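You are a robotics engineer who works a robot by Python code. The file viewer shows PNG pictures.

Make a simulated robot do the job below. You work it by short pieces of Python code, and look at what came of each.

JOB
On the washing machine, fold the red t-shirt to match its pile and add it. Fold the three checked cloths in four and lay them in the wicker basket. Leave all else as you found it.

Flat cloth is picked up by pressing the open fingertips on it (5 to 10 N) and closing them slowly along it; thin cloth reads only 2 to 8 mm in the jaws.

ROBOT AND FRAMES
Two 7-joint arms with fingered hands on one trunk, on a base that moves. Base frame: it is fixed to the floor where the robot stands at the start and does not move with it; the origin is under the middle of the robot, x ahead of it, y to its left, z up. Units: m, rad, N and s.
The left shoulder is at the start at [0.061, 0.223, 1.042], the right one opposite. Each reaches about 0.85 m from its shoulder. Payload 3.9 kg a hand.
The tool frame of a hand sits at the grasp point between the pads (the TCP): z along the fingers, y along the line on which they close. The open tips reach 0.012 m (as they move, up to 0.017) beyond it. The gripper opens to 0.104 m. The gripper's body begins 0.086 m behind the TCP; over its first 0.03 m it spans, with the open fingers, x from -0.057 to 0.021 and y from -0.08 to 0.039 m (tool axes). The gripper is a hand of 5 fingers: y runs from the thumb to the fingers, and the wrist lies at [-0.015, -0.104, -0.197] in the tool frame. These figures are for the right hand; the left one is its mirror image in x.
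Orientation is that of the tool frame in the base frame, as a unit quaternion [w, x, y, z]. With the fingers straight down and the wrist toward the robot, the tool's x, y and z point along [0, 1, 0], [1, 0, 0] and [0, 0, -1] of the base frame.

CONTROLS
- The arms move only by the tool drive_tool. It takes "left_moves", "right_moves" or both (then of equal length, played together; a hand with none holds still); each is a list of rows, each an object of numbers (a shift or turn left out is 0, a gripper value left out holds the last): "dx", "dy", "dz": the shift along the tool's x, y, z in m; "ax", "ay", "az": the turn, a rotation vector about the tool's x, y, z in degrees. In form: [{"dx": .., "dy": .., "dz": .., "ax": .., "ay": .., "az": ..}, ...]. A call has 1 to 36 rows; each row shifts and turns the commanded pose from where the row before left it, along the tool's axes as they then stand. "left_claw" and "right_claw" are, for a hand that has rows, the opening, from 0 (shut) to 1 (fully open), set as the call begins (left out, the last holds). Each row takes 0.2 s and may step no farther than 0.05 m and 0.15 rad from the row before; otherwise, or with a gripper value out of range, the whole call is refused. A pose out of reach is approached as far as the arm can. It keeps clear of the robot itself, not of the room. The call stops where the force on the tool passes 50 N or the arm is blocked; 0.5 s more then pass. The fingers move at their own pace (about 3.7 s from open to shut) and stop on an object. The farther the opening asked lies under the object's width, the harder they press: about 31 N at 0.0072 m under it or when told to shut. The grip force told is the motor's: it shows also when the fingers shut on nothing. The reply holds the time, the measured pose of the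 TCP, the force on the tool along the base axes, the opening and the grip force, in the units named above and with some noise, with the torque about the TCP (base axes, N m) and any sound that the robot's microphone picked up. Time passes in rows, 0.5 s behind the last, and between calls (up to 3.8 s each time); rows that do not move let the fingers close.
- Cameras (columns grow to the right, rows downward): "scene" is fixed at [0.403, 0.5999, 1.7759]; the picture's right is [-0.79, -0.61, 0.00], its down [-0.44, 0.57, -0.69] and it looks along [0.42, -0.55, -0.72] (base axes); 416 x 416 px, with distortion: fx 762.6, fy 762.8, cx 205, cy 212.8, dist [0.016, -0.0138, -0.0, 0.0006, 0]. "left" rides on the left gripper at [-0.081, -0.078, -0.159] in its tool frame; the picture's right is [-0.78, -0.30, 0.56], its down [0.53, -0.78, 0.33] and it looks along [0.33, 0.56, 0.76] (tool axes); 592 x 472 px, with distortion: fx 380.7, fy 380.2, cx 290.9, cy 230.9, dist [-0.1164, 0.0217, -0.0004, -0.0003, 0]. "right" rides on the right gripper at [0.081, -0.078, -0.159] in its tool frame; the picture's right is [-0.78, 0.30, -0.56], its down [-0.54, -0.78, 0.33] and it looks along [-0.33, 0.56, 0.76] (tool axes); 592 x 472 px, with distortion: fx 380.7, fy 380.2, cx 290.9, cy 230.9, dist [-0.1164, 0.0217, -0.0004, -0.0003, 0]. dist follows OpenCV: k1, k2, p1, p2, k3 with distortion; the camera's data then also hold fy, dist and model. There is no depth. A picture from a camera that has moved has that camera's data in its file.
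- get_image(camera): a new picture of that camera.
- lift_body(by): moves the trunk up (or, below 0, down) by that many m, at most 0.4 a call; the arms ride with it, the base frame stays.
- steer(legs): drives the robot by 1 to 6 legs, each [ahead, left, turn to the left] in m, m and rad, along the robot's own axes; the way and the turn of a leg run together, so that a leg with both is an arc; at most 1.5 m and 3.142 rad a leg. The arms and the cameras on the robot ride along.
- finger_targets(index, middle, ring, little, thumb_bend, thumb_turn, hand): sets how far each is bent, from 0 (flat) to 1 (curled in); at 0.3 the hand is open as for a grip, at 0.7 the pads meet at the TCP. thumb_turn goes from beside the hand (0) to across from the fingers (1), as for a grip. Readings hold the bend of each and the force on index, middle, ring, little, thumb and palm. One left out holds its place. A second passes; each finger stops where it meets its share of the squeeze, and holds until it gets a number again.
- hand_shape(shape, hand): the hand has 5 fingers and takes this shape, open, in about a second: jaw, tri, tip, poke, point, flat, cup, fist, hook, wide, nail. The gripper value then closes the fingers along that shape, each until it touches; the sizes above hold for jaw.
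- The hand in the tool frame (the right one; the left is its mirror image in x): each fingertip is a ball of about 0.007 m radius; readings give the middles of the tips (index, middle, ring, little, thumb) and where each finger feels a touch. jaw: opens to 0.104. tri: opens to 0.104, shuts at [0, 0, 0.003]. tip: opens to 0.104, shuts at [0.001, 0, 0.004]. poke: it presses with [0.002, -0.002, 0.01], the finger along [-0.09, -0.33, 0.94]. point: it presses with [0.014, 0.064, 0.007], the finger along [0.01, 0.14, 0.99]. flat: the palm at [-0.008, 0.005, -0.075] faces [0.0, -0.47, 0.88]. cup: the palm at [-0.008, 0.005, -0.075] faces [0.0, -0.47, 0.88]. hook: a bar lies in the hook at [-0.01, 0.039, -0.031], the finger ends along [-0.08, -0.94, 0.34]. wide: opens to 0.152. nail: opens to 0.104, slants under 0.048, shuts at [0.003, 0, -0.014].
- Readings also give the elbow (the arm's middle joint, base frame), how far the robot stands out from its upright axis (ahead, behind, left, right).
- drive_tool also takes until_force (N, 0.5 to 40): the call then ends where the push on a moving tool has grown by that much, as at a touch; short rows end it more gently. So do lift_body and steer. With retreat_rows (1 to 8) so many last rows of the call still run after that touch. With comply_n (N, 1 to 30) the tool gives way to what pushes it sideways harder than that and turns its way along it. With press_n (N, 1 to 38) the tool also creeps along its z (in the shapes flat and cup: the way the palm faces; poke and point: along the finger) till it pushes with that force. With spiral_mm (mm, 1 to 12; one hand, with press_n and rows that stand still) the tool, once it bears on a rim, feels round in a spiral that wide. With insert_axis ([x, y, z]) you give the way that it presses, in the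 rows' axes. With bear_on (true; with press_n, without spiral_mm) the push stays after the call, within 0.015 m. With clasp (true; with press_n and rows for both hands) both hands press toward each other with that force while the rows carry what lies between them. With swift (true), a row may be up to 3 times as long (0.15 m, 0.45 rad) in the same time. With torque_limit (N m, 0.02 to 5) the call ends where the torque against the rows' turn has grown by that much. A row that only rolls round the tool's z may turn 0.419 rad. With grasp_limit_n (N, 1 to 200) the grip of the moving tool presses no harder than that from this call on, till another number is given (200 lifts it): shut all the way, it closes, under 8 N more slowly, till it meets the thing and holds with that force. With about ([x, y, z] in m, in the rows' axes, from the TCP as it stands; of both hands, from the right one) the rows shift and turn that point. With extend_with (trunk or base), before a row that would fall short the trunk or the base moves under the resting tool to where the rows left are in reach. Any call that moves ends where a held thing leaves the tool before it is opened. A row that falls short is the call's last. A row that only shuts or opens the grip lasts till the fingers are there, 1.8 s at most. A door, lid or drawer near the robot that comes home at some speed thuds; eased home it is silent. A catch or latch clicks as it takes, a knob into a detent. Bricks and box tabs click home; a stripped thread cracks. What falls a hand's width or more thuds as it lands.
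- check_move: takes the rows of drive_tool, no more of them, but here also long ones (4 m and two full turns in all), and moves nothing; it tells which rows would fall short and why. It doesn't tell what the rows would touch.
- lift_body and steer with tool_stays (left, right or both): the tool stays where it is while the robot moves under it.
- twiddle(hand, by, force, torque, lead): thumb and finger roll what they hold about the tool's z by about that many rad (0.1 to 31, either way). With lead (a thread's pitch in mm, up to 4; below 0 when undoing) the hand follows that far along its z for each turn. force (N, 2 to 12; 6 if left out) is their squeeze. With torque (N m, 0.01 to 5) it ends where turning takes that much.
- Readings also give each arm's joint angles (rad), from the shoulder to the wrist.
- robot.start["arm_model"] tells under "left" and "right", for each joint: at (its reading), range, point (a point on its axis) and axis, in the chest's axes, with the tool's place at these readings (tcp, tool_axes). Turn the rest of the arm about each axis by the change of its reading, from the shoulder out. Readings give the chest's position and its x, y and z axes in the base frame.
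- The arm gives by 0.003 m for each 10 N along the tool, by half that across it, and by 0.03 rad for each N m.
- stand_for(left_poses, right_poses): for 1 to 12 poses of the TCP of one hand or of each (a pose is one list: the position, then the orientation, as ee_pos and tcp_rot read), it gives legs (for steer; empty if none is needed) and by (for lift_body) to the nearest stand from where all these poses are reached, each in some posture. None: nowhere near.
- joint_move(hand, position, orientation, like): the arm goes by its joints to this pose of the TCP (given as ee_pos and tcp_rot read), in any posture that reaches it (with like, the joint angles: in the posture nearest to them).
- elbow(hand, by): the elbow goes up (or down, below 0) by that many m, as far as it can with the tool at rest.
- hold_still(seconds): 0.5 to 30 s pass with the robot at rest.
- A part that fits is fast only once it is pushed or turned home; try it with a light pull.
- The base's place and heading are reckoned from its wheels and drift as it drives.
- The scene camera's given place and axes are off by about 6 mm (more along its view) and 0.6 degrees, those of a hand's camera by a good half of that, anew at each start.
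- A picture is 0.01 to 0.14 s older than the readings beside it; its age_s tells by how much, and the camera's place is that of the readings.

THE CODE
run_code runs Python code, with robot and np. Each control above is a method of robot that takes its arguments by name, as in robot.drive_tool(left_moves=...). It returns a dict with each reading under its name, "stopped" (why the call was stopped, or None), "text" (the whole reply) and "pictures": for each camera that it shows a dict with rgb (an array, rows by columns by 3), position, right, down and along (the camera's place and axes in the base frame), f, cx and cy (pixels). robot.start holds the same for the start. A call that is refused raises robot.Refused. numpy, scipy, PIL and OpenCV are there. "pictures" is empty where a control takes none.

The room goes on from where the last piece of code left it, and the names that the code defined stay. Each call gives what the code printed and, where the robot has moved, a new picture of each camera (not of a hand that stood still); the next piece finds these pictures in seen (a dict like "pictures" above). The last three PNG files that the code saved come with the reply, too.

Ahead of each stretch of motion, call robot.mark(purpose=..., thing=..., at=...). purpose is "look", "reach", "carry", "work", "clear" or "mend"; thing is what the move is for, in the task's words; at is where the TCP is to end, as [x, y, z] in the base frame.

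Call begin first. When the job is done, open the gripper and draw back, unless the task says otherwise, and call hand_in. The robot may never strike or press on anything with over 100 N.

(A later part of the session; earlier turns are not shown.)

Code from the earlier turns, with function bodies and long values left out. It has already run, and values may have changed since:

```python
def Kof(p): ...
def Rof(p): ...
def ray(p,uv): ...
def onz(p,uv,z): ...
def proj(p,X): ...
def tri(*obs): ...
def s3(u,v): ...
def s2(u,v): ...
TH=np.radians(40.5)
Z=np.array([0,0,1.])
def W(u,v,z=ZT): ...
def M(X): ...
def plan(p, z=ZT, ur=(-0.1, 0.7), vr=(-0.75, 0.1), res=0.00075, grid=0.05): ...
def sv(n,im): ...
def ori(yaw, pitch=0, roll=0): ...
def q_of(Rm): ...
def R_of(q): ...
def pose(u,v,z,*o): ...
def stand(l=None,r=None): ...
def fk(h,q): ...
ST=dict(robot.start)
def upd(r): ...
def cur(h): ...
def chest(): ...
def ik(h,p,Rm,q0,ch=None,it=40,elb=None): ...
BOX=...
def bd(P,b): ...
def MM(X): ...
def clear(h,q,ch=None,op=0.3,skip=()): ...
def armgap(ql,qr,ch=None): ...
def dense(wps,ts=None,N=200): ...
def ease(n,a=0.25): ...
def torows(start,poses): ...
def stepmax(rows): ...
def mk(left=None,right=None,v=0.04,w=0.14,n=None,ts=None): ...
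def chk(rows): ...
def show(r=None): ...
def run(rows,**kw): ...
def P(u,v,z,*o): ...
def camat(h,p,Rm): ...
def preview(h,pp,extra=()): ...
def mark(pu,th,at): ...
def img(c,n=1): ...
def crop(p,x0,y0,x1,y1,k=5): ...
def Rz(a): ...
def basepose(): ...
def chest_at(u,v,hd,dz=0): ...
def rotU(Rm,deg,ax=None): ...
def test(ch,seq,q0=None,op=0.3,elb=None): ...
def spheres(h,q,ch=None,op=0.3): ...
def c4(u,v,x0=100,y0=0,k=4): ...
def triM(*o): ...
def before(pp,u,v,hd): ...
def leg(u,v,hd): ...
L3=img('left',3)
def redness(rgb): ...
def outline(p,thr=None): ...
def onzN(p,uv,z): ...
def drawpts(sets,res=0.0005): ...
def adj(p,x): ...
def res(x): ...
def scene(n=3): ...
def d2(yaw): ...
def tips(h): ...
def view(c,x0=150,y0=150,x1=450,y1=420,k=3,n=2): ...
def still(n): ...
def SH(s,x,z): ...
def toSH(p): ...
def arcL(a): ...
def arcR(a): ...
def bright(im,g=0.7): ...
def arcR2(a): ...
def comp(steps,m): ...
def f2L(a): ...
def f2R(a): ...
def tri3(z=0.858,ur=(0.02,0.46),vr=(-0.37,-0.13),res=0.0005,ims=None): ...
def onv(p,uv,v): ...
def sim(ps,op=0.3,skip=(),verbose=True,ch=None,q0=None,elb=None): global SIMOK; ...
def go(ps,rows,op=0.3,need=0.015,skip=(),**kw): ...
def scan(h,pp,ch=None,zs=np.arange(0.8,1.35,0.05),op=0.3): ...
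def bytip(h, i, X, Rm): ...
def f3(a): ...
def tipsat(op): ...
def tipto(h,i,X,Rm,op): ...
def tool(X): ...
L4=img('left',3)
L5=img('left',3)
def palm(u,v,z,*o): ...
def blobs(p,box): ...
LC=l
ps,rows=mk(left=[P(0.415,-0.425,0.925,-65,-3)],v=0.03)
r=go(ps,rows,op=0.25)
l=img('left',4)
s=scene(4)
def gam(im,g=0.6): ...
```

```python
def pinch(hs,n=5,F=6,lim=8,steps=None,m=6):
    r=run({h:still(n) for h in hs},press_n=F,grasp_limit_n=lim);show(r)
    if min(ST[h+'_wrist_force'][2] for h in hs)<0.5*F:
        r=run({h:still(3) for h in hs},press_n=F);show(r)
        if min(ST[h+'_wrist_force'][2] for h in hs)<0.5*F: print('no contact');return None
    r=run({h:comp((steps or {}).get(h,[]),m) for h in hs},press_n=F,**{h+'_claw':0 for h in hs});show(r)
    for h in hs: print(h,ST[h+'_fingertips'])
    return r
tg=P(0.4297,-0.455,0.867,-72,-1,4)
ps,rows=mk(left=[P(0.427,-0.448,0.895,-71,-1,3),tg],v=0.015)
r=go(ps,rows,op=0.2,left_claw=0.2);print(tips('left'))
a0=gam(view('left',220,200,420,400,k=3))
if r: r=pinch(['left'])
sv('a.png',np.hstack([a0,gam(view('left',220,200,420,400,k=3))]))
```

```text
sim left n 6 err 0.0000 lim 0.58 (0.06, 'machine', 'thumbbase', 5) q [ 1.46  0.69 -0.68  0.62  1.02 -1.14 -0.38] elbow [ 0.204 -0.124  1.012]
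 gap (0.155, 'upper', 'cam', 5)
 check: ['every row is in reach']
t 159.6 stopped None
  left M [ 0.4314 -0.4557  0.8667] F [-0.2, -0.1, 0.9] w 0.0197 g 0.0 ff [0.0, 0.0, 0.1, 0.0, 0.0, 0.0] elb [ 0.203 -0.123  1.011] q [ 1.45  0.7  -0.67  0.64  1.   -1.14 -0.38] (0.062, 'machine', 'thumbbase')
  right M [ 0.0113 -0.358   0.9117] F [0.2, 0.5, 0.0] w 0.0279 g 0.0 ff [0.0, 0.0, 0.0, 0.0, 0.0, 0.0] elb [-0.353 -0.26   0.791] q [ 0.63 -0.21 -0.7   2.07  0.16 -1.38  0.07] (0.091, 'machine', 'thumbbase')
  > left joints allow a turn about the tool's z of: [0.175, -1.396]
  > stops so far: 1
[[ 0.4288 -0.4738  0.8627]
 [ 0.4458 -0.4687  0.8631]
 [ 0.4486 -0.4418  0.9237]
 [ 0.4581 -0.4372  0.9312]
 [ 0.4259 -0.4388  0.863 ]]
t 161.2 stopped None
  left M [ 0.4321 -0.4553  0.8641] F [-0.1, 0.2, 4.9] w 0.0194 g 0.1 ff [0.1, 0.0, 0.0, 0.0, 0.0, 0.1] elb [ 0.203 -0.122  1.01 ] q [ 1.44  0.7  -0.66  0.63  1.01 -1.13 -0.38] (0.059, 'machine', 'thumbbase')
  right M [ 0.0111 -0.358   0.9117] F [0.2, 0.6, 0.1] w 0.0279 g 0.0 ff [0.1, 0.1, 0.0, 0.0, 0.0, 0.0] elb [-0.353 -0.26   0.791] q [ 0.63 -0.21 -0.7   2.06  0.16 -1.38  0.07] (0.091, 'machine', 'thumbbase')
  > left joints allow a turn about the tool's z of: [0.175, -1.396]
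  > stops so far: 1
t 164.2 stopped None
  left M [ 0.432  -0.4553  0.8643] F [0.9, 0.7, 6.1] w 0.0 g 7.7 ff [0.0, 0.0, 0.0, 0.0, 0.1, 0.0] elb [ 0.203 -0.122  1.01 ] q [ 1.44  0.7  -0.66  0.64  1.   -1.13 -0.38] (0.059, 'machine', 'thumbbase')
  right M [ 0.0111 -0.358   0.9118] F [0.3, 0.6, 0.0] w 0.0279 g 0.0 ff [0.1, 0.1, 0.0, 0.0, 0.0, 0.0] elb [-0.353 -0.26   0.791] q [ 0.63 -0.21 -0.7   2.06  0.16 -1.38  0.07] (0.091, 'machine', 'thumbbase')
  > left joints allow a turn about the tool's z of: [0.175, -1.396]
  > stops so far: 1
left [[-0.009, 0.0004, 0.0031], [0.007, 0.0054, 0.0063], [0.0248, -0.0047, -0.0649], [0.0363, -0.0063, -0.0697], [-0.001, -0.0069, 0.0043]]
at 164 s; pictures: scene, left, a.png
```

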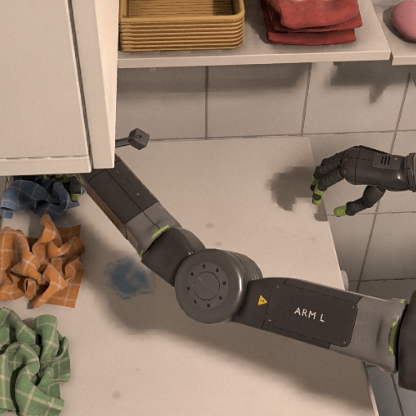

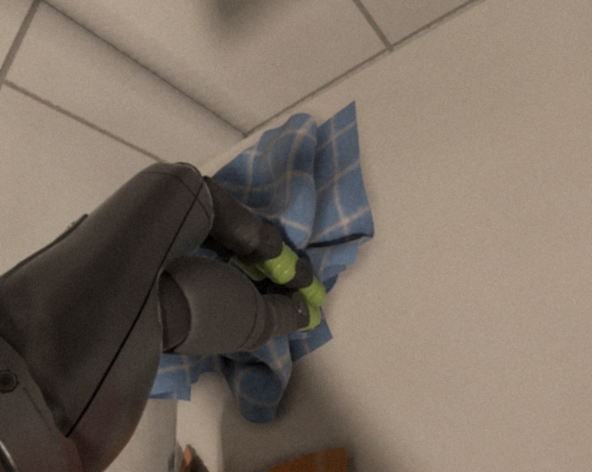

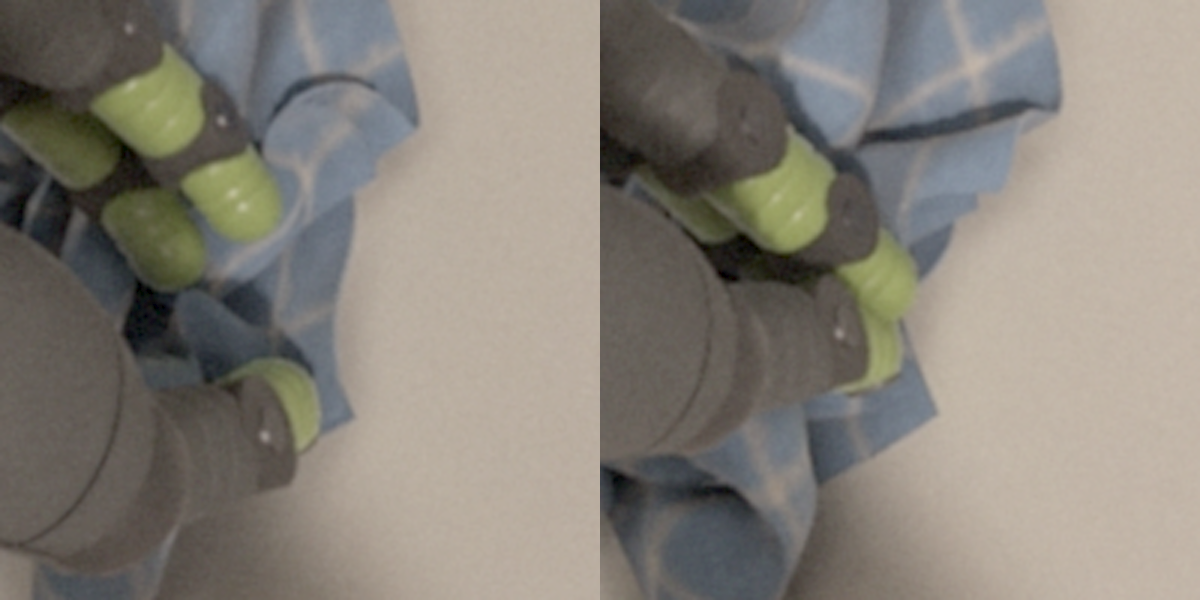

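```python
mark('carry','blue checked cloth',W(0.2,-0.25,1.1))
ps,rows=mk(left=[P(0.41,-0.44,0.90,-72,-3,3),P(0.32,-0.37,1.0,-72,-10),P(0.22,-0.29,1.10,-75,-15)],v=0.035)
r=go(ps,rows,op=0);print(ST['left_fingertips'])
l=img('left',3);s=scene(3);sv('a.png',gam(crop(l,200,200,592,472,3)));sv('b.png',gam(crop(s,60,60,360,360,3),0.8))
```

```text
sim left n 13 err 0.0002 lim 0.43 (0.055, 'cupboard', 'fore', 8) q [ 1.3   1.26 -0.33  1.98  1.37 -1.58  0.4 ] elbow [0.246 0.058 1.039]
 gap (0.158, 'upper', 'cam', 0)
 check: ['every row is in reach']
t 167.4 stopped None
  left M [ 0.2208 -0.2902  1.0987] F [0.2, -0.2, -0.2] w 0.0 g 7.8 ff [0.0, 0.0, 0.0, 0.0, 0.1, 0.0] elb [0.245 0.055 1.041] q [ 1.31  1.25 -0.33  1.97  1.37 -1.59  0.4 ] (0.069, 'cupboard', 'fore')
  right M [ 0.0113 -0.358   0.9116] F [0.1, 0.5, -0.2] w 0.0279 g 0.1 ff [0.0, 0.2, 0.0, 0.0, 0.1, 0.1] elb [-0.355 -0.26   0.792] q [ 0.62 -0.21 -0.69  2.06  0.16 -1.38  0.07] (0.091, 'machine', 'thumbbase')
  > left joints allow a turn about the tool's z of: [2.618, -2.793]
  > stops so far: 1
[[-0.009, 0.0004, 0.0031], [0.0073, 0.0052, 0.0068], [0.0258, -0.0039, -0.0665], [0.0367, -0.0056, -0.071], [-0.001, -0.0069, 0.0043]]
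at 168 s; pictures: scene, left, a.png, b.png
```

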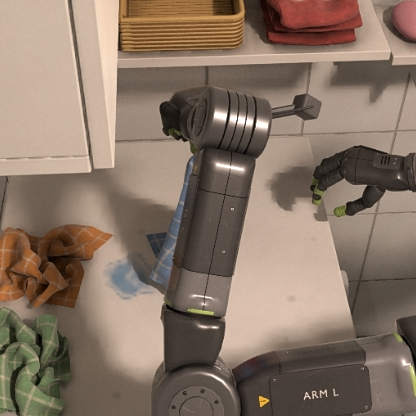

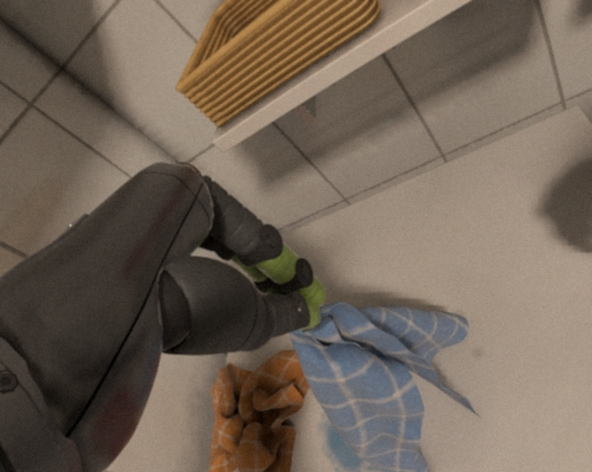

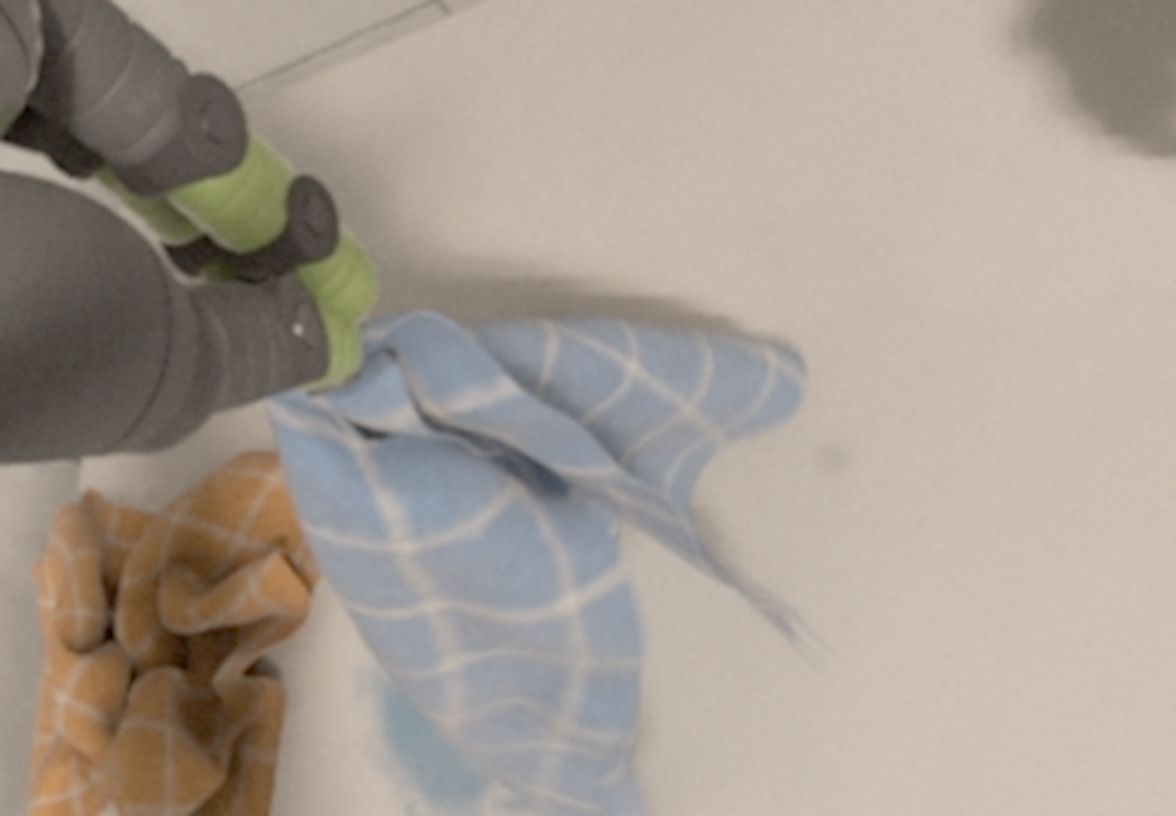

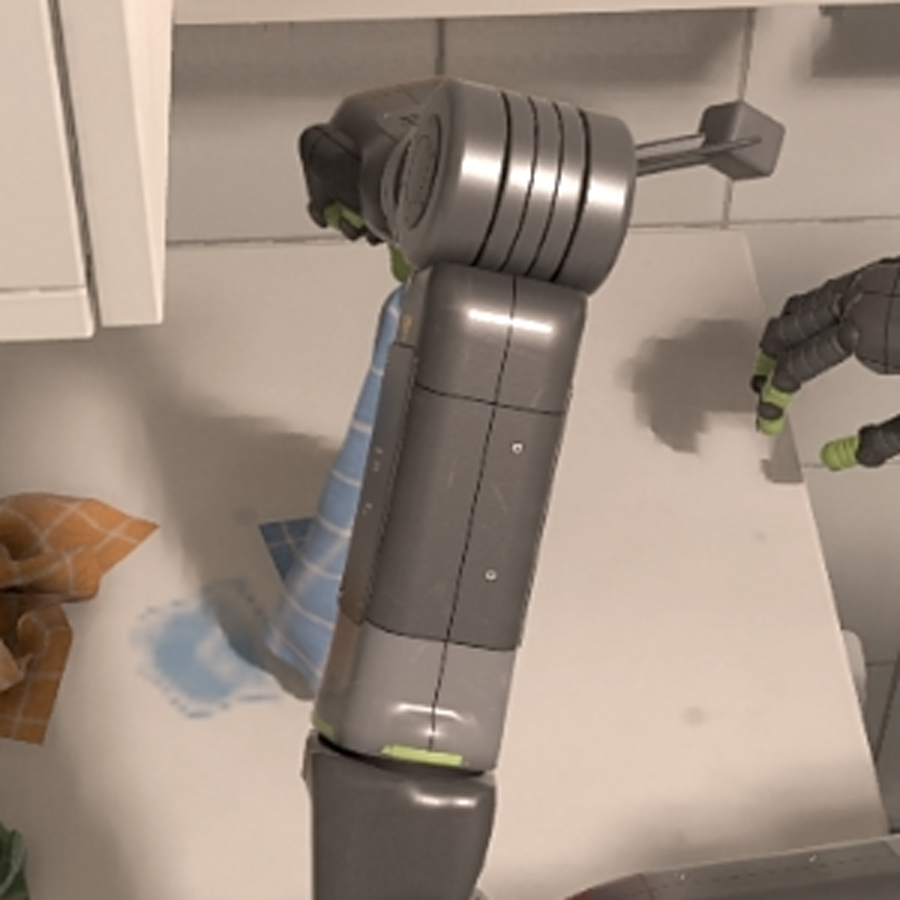

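```python
WORK=(-0.288,0.115,-36)
b=M(basepose()[0]);hd0=np.degrees(basepose()[1]-TH);qs={h:np.array(ST[h+'_joint angles']) for h in('left','right')};ok=True
for t in(0.25,0.5,0.75,1):
    ch=chest_at(b[0]+(WORK[0]-b[0])*t,b[1]+(WORK[1]-b[1])*t,hd0+(WORK[2]-hd0)*t)
    for h in qs:
        qs[h],e=ik(h,*cur(h),qs[h],ch);c=clear(h,qs[h],ch);ok&=c[0]>0.02 and e<0.003;print(t,h,round(e,4),c,np.round(qs[h],1))
print(leg(*WORK))
if ok:
    mark('carry','blue checked cloth',W(0.18,-0.10,0.87))
    r=upd(robot.steer(legs=[leg(*WORK)],tool_stays='both'));show(r);print(M(basepose()[0]),np.degrees(basepose()[1]-TH))
l=img('left',3);s=scene(3);rr=img('right',3);sv('b.png',gam(crop(s,60,60,360,360,3),0.8))
```

```text
0.25 left 0.0 (0.069, 'cupboard', 'fore') [ 1.5  0.9 -0.5  1.8  1.2 -1.6  0.4]
0.25 right 0.0001 (0.089, 'machine', 'thumbbase') [ 0.6 -0.1 -0.5  2.1  0.2 -1.4  0.1]
0.5 left 0.0 (0.069, 'cupboard', 'fore') [ 1.6  0.7 -0.6  1.7  1.1 -1.6  0.3]
0.5 right 0.0001 (0.089, 'machine', 'thumbbase') [ 0.6  0.  -0.4  2.2  0.3 -1.4  0. ]
0.75 left 0.0 (0.069, 'cupboard', 'fore') [ 1.6  0.4 -0.7  1.4  1.  -1.5  0.3]
0.75 right 0.0002 (0.089, 'machine', 'thumbbase') [ 0.6  0.2 -0.2  2.2  0.4 -1.4  0. ]
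1 left 0.0 (0.069, 'cupboard', 'fore') [ 1.7  0.1 -0.8  1.2  1.  -1.4  0.2]
1 right 0.0 (0.089, 'machine', 'thumbbase') [ 0.5  0.3  0.   2.3  0.5 -1.4  0. ]
[-0.08713295584565064, 0.09079338883533775, 0.5355398163397449]
t 173.8 stopped None
  left M [ 0.2243 -0.2894  1.0987] F [0.0, -0.4, 0.0] w 0.0 g 3.0 ff [0.1, 0.1, 0.0, 0.0, 0.0, 0.1] elb [0.165 0.1   1.078] q [ 1.71  0.14 -0.81  1.17  1.03 -1.37  0.18] (0.069, 'cupboard', 'fore')
  right M [ 0.0152 -0.3584  0.9114] F [0.2, 0.6, -0.2] w 0.0279 g 0.0 ff [0.0, 0.0, 0.0, 0.0, 0.0, 0.0] elb [-0.326 -0.248  0.778] q [ 0.5   0.28  0.04  2.3   0.48 -1.44  0.02] (0.089, 'machine', 'thumbbase')
  > stops so far: 1
[-0.2921  0.1122  0.    ] -35.74445030041417
at 175 s; pictures: scene, right, b.png
```

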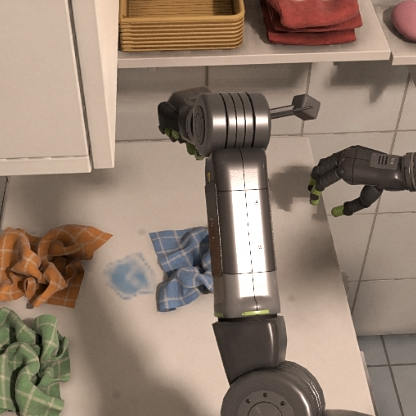

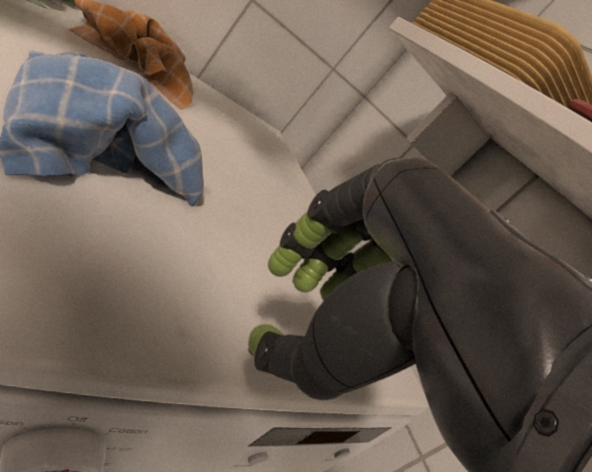

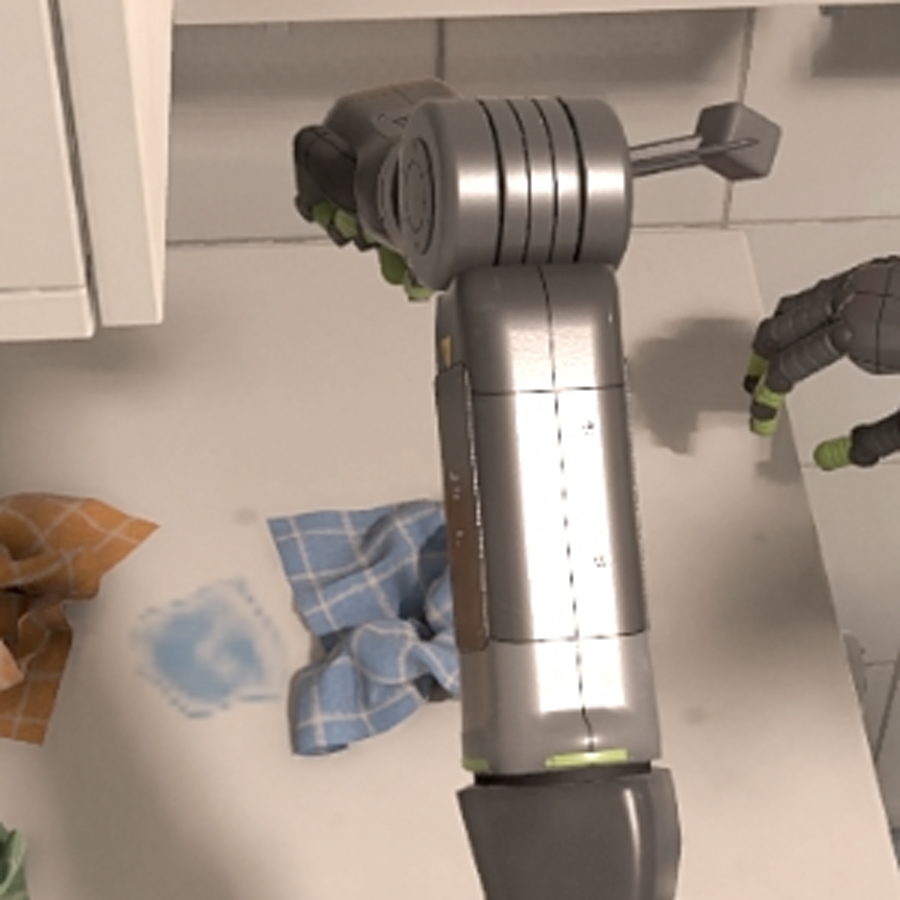

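```python
print(ST['left_fingertips'])
sv('a.png',gam(crop(l,240,222,592,472,3),0.8));sv('b.png',gam(crop(rr,0,20,240,230,4),0.8))
sv('c.png',np.hstack([gam(plan(p,z=0.855,ur=(0.08,0.36),vr=(-0.42,-0.14),res=0.0005),0.8) for p in(l,s)]))
```

```text
[[-0.009, 0.0008, 0.0036], [0.009, 0.0038, 0.004], [0.0254, -0.007, -0.0553], [0.0358, -0.0084, -0.0627], [0.0014, -0.0055, 0.002]]
at 175 s; pictures: a.png, b.png, c.png
```

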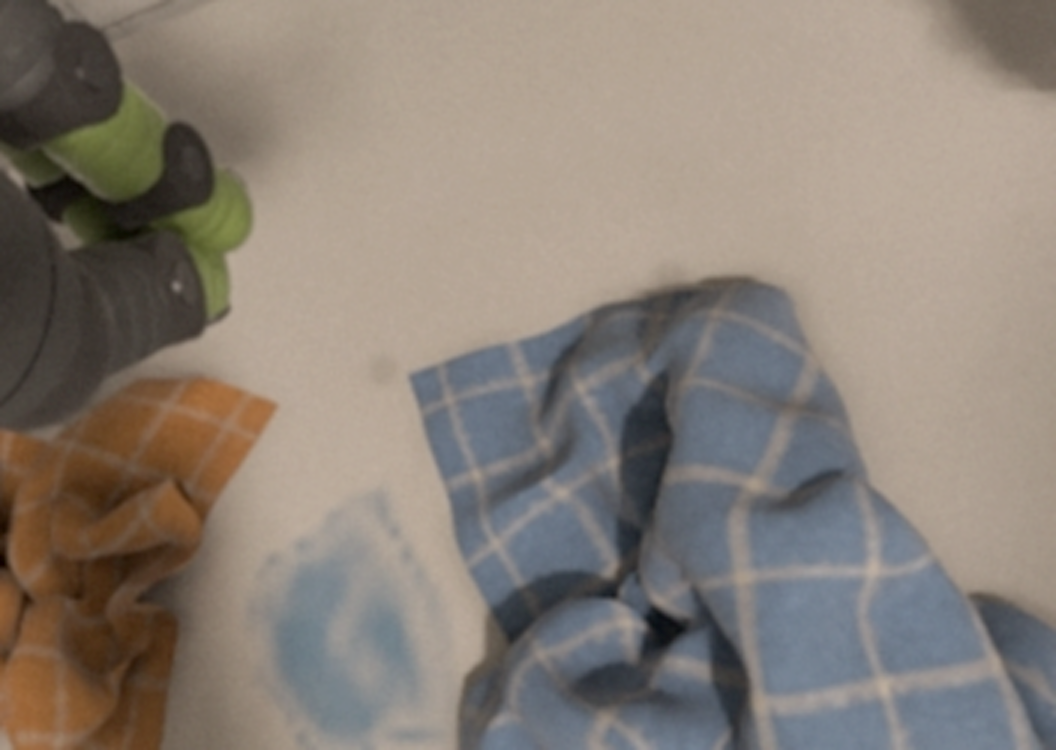

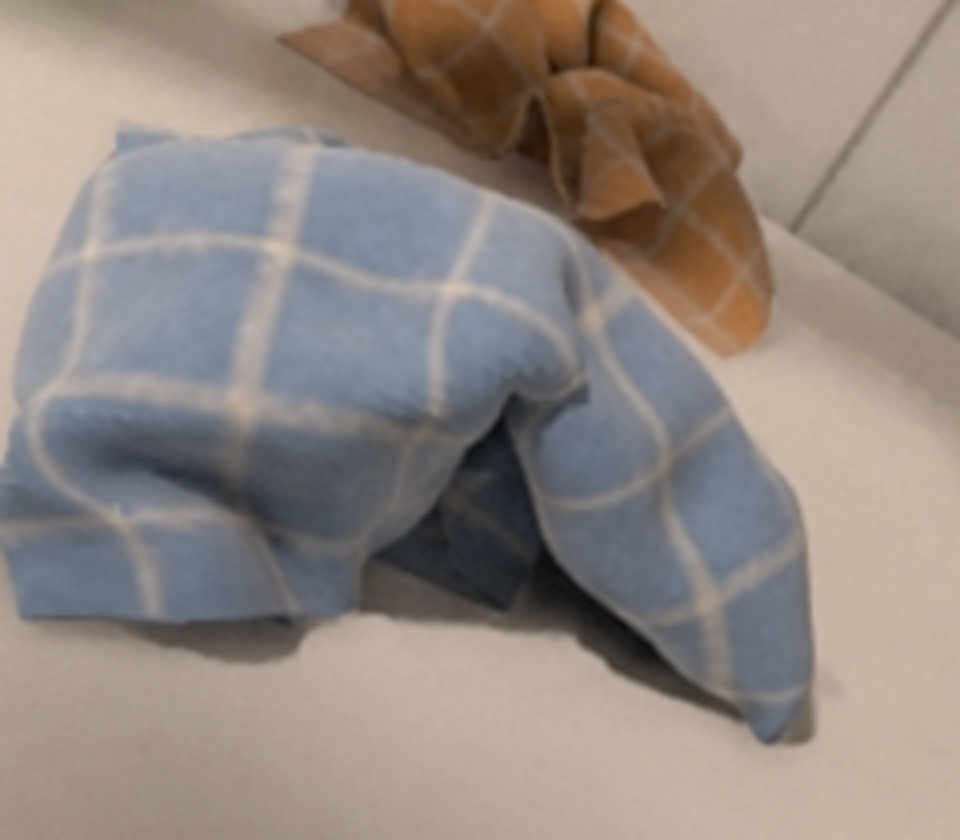

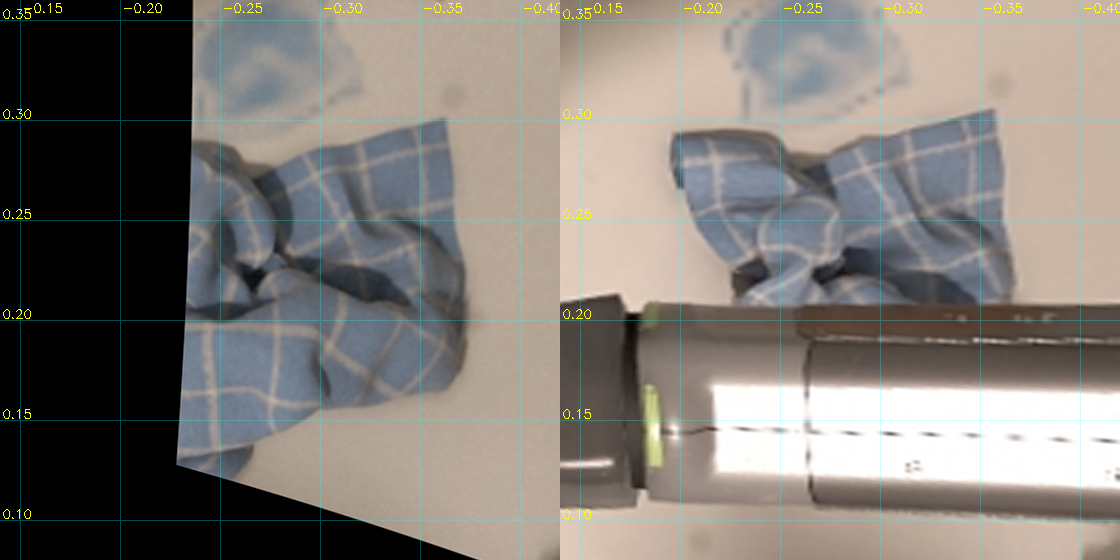

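```python
R6=rr
for n,uv in[('B',(5,174)),('B2',(89,172)),('C',(127,172)),('tip',(192,205))]: print(n,M(onz(rr,uv,0.852)),M(onz(rr,uv,0.86)))
mark('mend','blue checked cloth',W(0.13,-0.2,0.862))
r=upd(robot.hand_shape(shape='jaw',hand='left'))
ps,rows=mk(left=[P(0.17,-0.20,1.02,-65,-8),P(0.15,-0.15,0.965,-60,-3)],v=0.035)
r=go(ps,rows,op=0.6,left_claw=0.3)
l=img('left',3);s=scene(3)
sv('a.png',gam(crop(l,200,60,592,400,3),0.8))
sv('c.png',np.hstack([gam(plan(p,z=0.855,ur=(0.06,0.36),vr=(-0.42,-0.12),res=0.0005),0.8) for p in(l,s)]))
```

```text
B [ 0.1133 -0.2255  0.852 ] [ 0.1027 -0.2259  0.86  ]
B2 [ 0.1496 -0.2711  0.852 ] [ 0.1371 -0.2691  0.86  ]
C [ 0.1704 -0.2985  0.852 ] [ 0.1569 -0.2951  0.86  ]
tip [ 0.1634 -0.3559  0.852 ] [ 0.1503 -0.3497  0.86  ]
 sim left n 8 err 0.0002 lim 0.31 (0.034, 'sink', 'elbow', 7) q [ 1.41  0.43 -0.89  1.94  0.92 -1.7   0.74] elbow [0.191 0.192 0.986]
 gap (0.161, 'cam', 'cam', 7)
 check: ['every row is in reach']
t 178.5 stopped None
  left M [ 0.1518 -0.1486  0.9646] F [0.0, -0.3, 0.3] w 0.0299 g 0.1 ff [0.1, 0.1, 0.0, 0.0, 0.0, 0.0] elb [0.19  0.194 0.983] q [ 1.4   0.43 -0.87  1.95  0.92 -1.71  0.73] (0.031, 'sink', 'elbow')
  right M [ 0.0154 -0.3581  0.9115] F [0.3, 0.6, -0.4] w 0.0279 g 0.0 ff [0.1, 0.0, 0.0, 0.0, 0.0, 0.1] elb [-0.326 -0.248  0.779] q [ 0.5   0.28  0.04  2.29  0.48 -1.44  0.02] (0.089, 'machine', 'thumbbase')
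  > left joints allow a turn about the tool's z of: [3.316, -2.793]
  > stops so far: 1
at 179 s; pictures: scene, left, a.png, c.png
```

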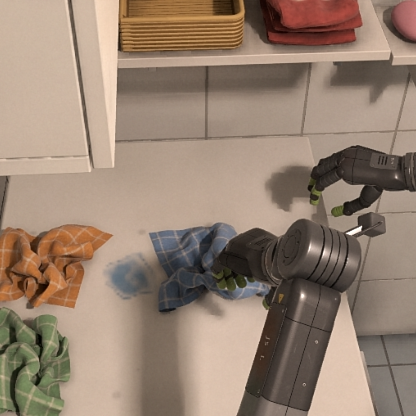

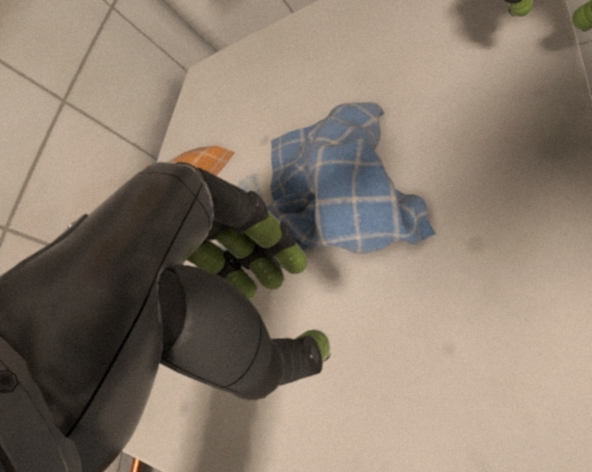

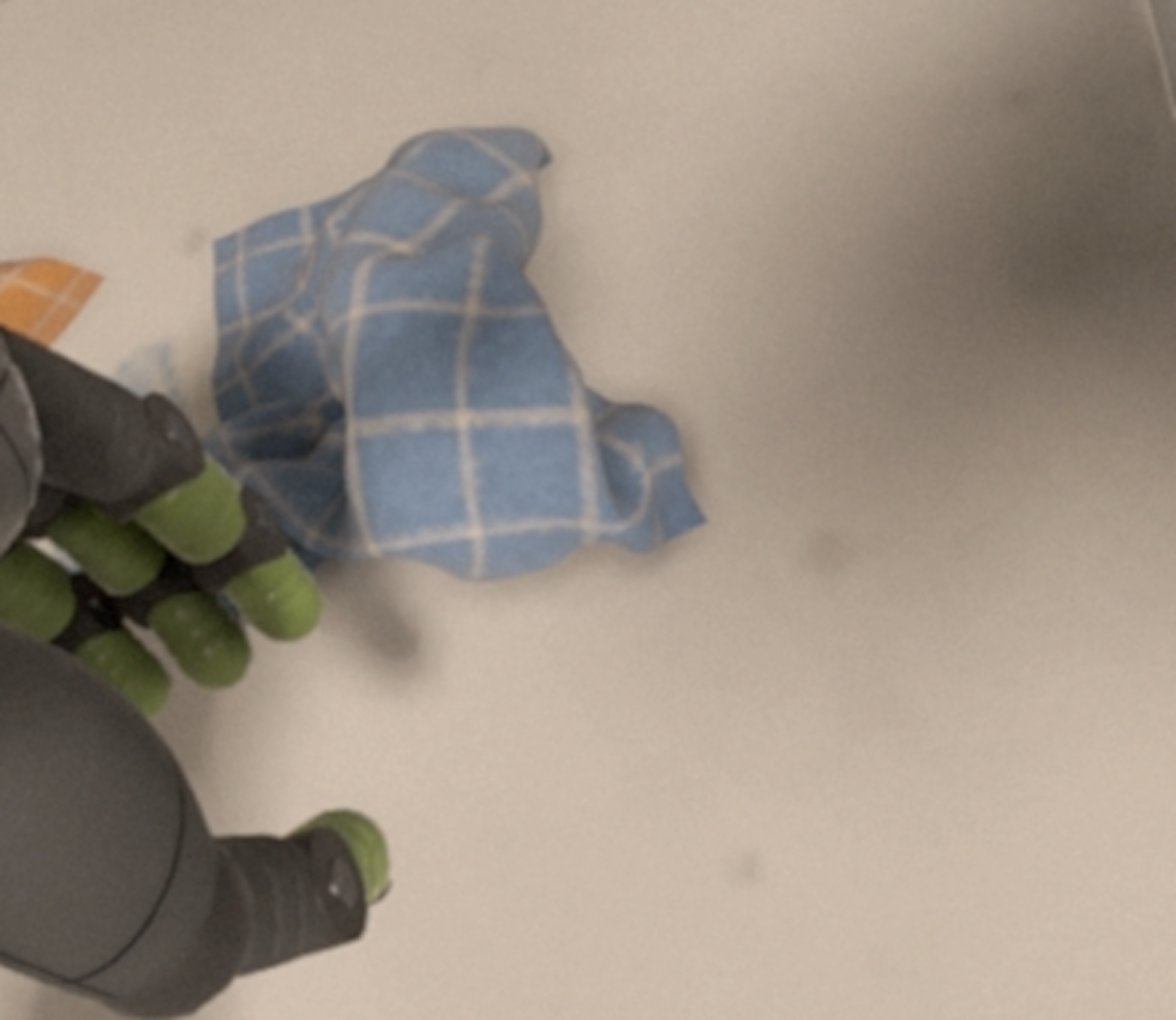

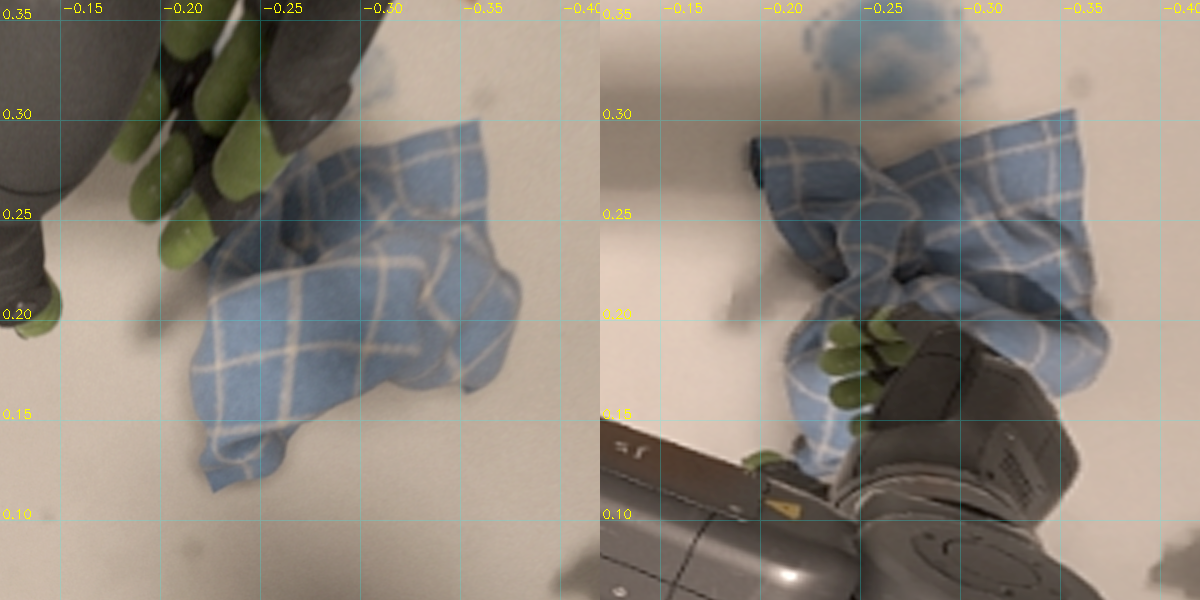

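```python
yB=-24;g=0.045;c=np.array([0.114,-0.226])+d2(yB)*(0.006+g/2)
ps,rows=mk(left=[P(c[0],c[1]+0.005,0.915,yB-5,-1.5),P(*c,0.866,yB,-1.5)],v=0.02)
r=go(ps,rows,op=0.3,left_claw=(g-0.0145)/0.104);print(tips('left'))
a0=gam(view('left',220,200,420,400,k=3))
if r: r=pinch(['left'],n=4,lim=10,m=7)
sv('a.png',np.hstack([a0,gam(view('left',220,200,420,400,k=3))]))
```

```text
sim left n 13 err 0.0001 lim 0.13 (0.032, 'sink', 'elbow', 0) q [ 1.35  0.08 -1.14  1.58  0.48 -1.84  1.31] elbow [0.138 0.091 0.958]
 gap (0.043, 'cam', 'knuck', 12)
 check: ['every row is in reach']
t 181.6 stopped None
  left M [ 0.14   -0.2375  0.8665] F [0.4, 0.0, 0.5] w 0.0299 g 0.0 ff [0.0, 0.1, 0.0, 0.0, 0.0, 0.0] elb [0.158 0.098 1.011] q [ 1.53  0.14 -1.36  1.59  0.7  -1.74  1.49] (0.061, 'machine', 'thumbbase')
  right M [ 0.015  -0.3586  0.9114] F [0.1, 0.7, -0.3] w 0.0279 g 0.1 ff [0.1, 0.0, 0.0, 0.0, 0.0, 0.1] elb [-0.326 -0.248  0.779] q [ 0.5   0.28  0.04  2.29  0.47 -1.44  0.02] (0.089, 'machine', 'thumbbase')
  > left joints allow a turn about the tool's z of: [2.793, -1.571]
  > stops so far: 1
[[ 0.1587 -0.2529  0.864 ]
 [ 0.165  -0.2366  0.8627]
 [ 0.1721 -0.2227  0.8658]
 [ 0.1806 -0.2084  0.8795]
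 [ 0.1183 -0.2274  0.8632]]
t 182.7 stopped None
  left M [ 0.14   -0.2382  0.863 ] F [-0.5, -0.2, 6.5] w 0.0296 g 0.1 ff [0.1, 0.0, 0.0, 0.1, 1.1, 0.1] elb [0.158 0.098 1.009] q [ 1.52  0.14 -1.36  1.58  0.69 -1.74  1.49] (0.057, 'machine', 'thumbbase')
  right M [ 0.0149 -0.3584  0.9113] F [0.1, 0.8, -0.4] w 0.0279 g 0.1 ff [0.0, 0.1, 0.1, 0.1, 0.0, 0.0] elb [-0.326 -0.248  0.779] q [ 0.5   0.28  0.04  2.29  0.47 -1.44  0.02] (0.09, 'machine', 'thumbbase')
  > left joints allow a turn about the tool's z of: [2.793, -1.571]
  > stops so far: 1
t 185.7 stopped None
  left M [ 0.1403 -0.2385  0.8637] F [0.6, -0.2, 5.6] w 0.0 g 9.9 ff [0.0, 0.1, 0.1, 0.0, 0.0, 0.0] elb [0.158 0.098 1.009] q [ 1.52  0.14 -1.36  1.58  0.69 -1.74  1.49] (0.058, 'machine', 'thumbbase')
  right M [ 0.015  -0.3585  0.9115] F [0.2, 0.6, -0.4] w 0.0279 g 0.1 ff [0.1, 0.0, 0.1, 0.1, 0.1, 0.0] elb [-0.326 -0.248  0.779] q [ 0.5   0.28  0.04  2.29  0.47 -1.44  0.02] (0.089, 'machine', 'thumbbase')
  > left joints allow a turn about the tool's z of: [2.793, -1.571]
  > stops so far: 1
left [[-0.006, 0.004, 0.0049], [0.0117, 0.0027, 0.0045], [0.0277, -0.0001, 0.0005], [0.0432, 0.0022, -0.0137], [0.001, -0.0103, 0.0041]]
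at 186 s; pictures: scene, left, a.png
```

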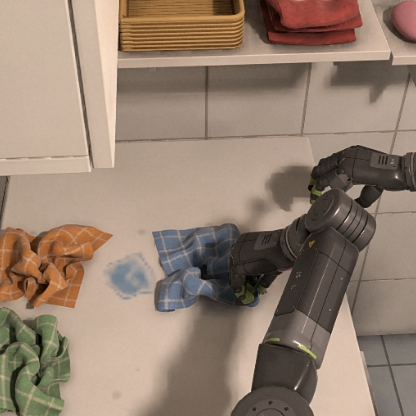

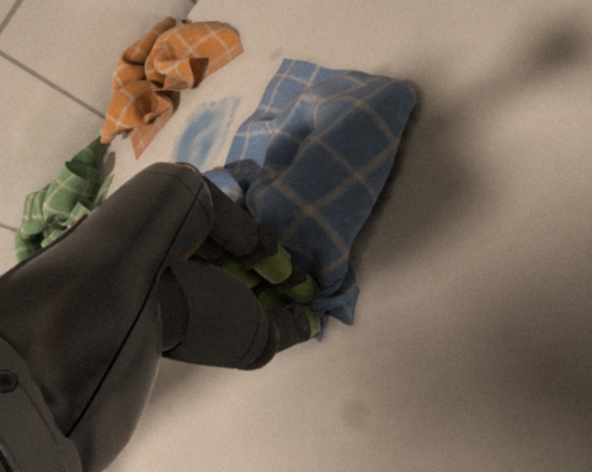

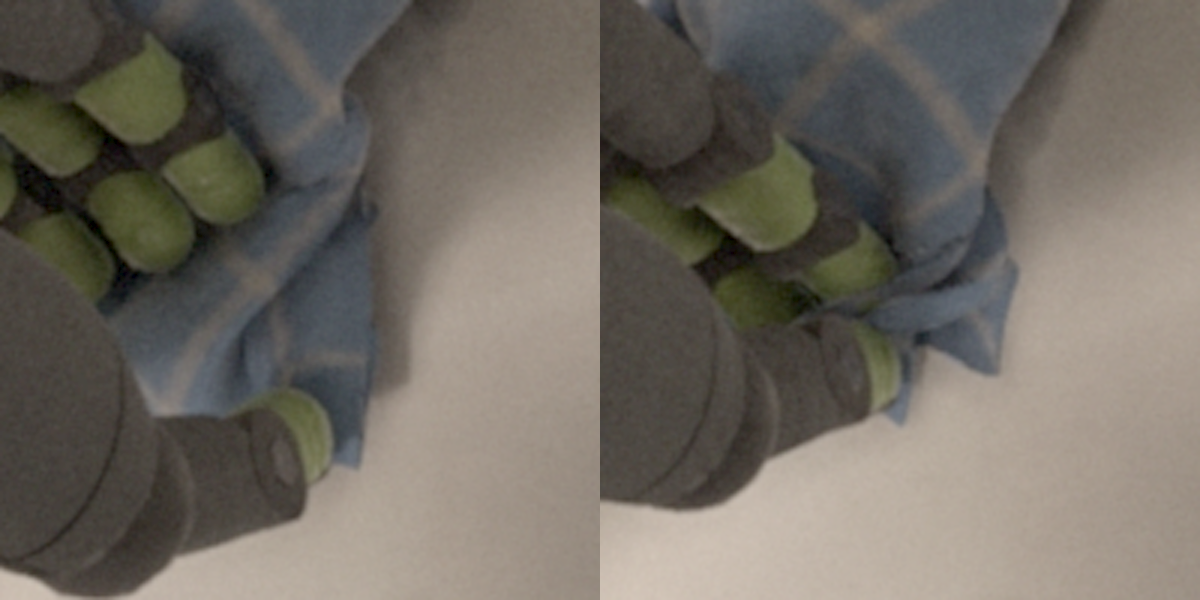

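```python
mark('work','blue checked cloth',W(0.2,-0.18,1.14))
ps,rows=mk(left=[P(0.15,-0.23,0.93,-27,-2),P(0.18,-0.20,1.05,-34,-10),P(0.20,-0.185,1.15,-40,-15)],v=0.035)
r=go(ps,rows,op=0)
l=img('left',3);s=scene(3);rr=img('right',3)
sv('a.png',gam(crop(l,200,200,592,472,3),0.8));sv('b.png',gam(crop(s,100,60,400,360,3),0.8));sv('c.png',gam(crop(rr,0,0,300,230,4),0.8))
```

```text
sim left n 11 err 0.0001 lim 0.22 (0.066, 'machine', 'thumbbase', 0) q [ 1.94  0.34 -1.06  1.59  0.95 -1.73  0.97] elbow [0.182 0.161 1.147]
 gap (0.048, 'cam', 'knuck', 0)
 check: ['every row is in reach']
t 188.5 stopped None
  left M [ 0.2019 -0.1847  1.1467] F [0.3, -0.1, 0.0] w 0.0 g 9.8 ff [0.1, 0.1, 0.0, 0.0, 0.0, 0.0] elb [0.183 0.17  1.155] q [ 1.98  0.36 -1.11  1.59  1.   -1.7   1.  ] (0.089, 'cupboard', 'knuck')
  right M [ 0.0154 -0.3583  0.9115] F [0.3, 0.7, -0.6] w 0.0279 g 0.0 ff [0.0, 0.0, 0.1, 0.1, 0.0, 0.0] elb [-0.326 -0.249  0.778] q [ 0.5   0.28  0.04  2.29  0.48 -1.44  0.02] (0.089, 'machine', 'thumbbase')
  > left joints allow a turn about the tool's z of: [2.094, -1.745]
  > stops so far: 1
at 189 s; pictures: scene, left, a.png, b.png, c.png
```

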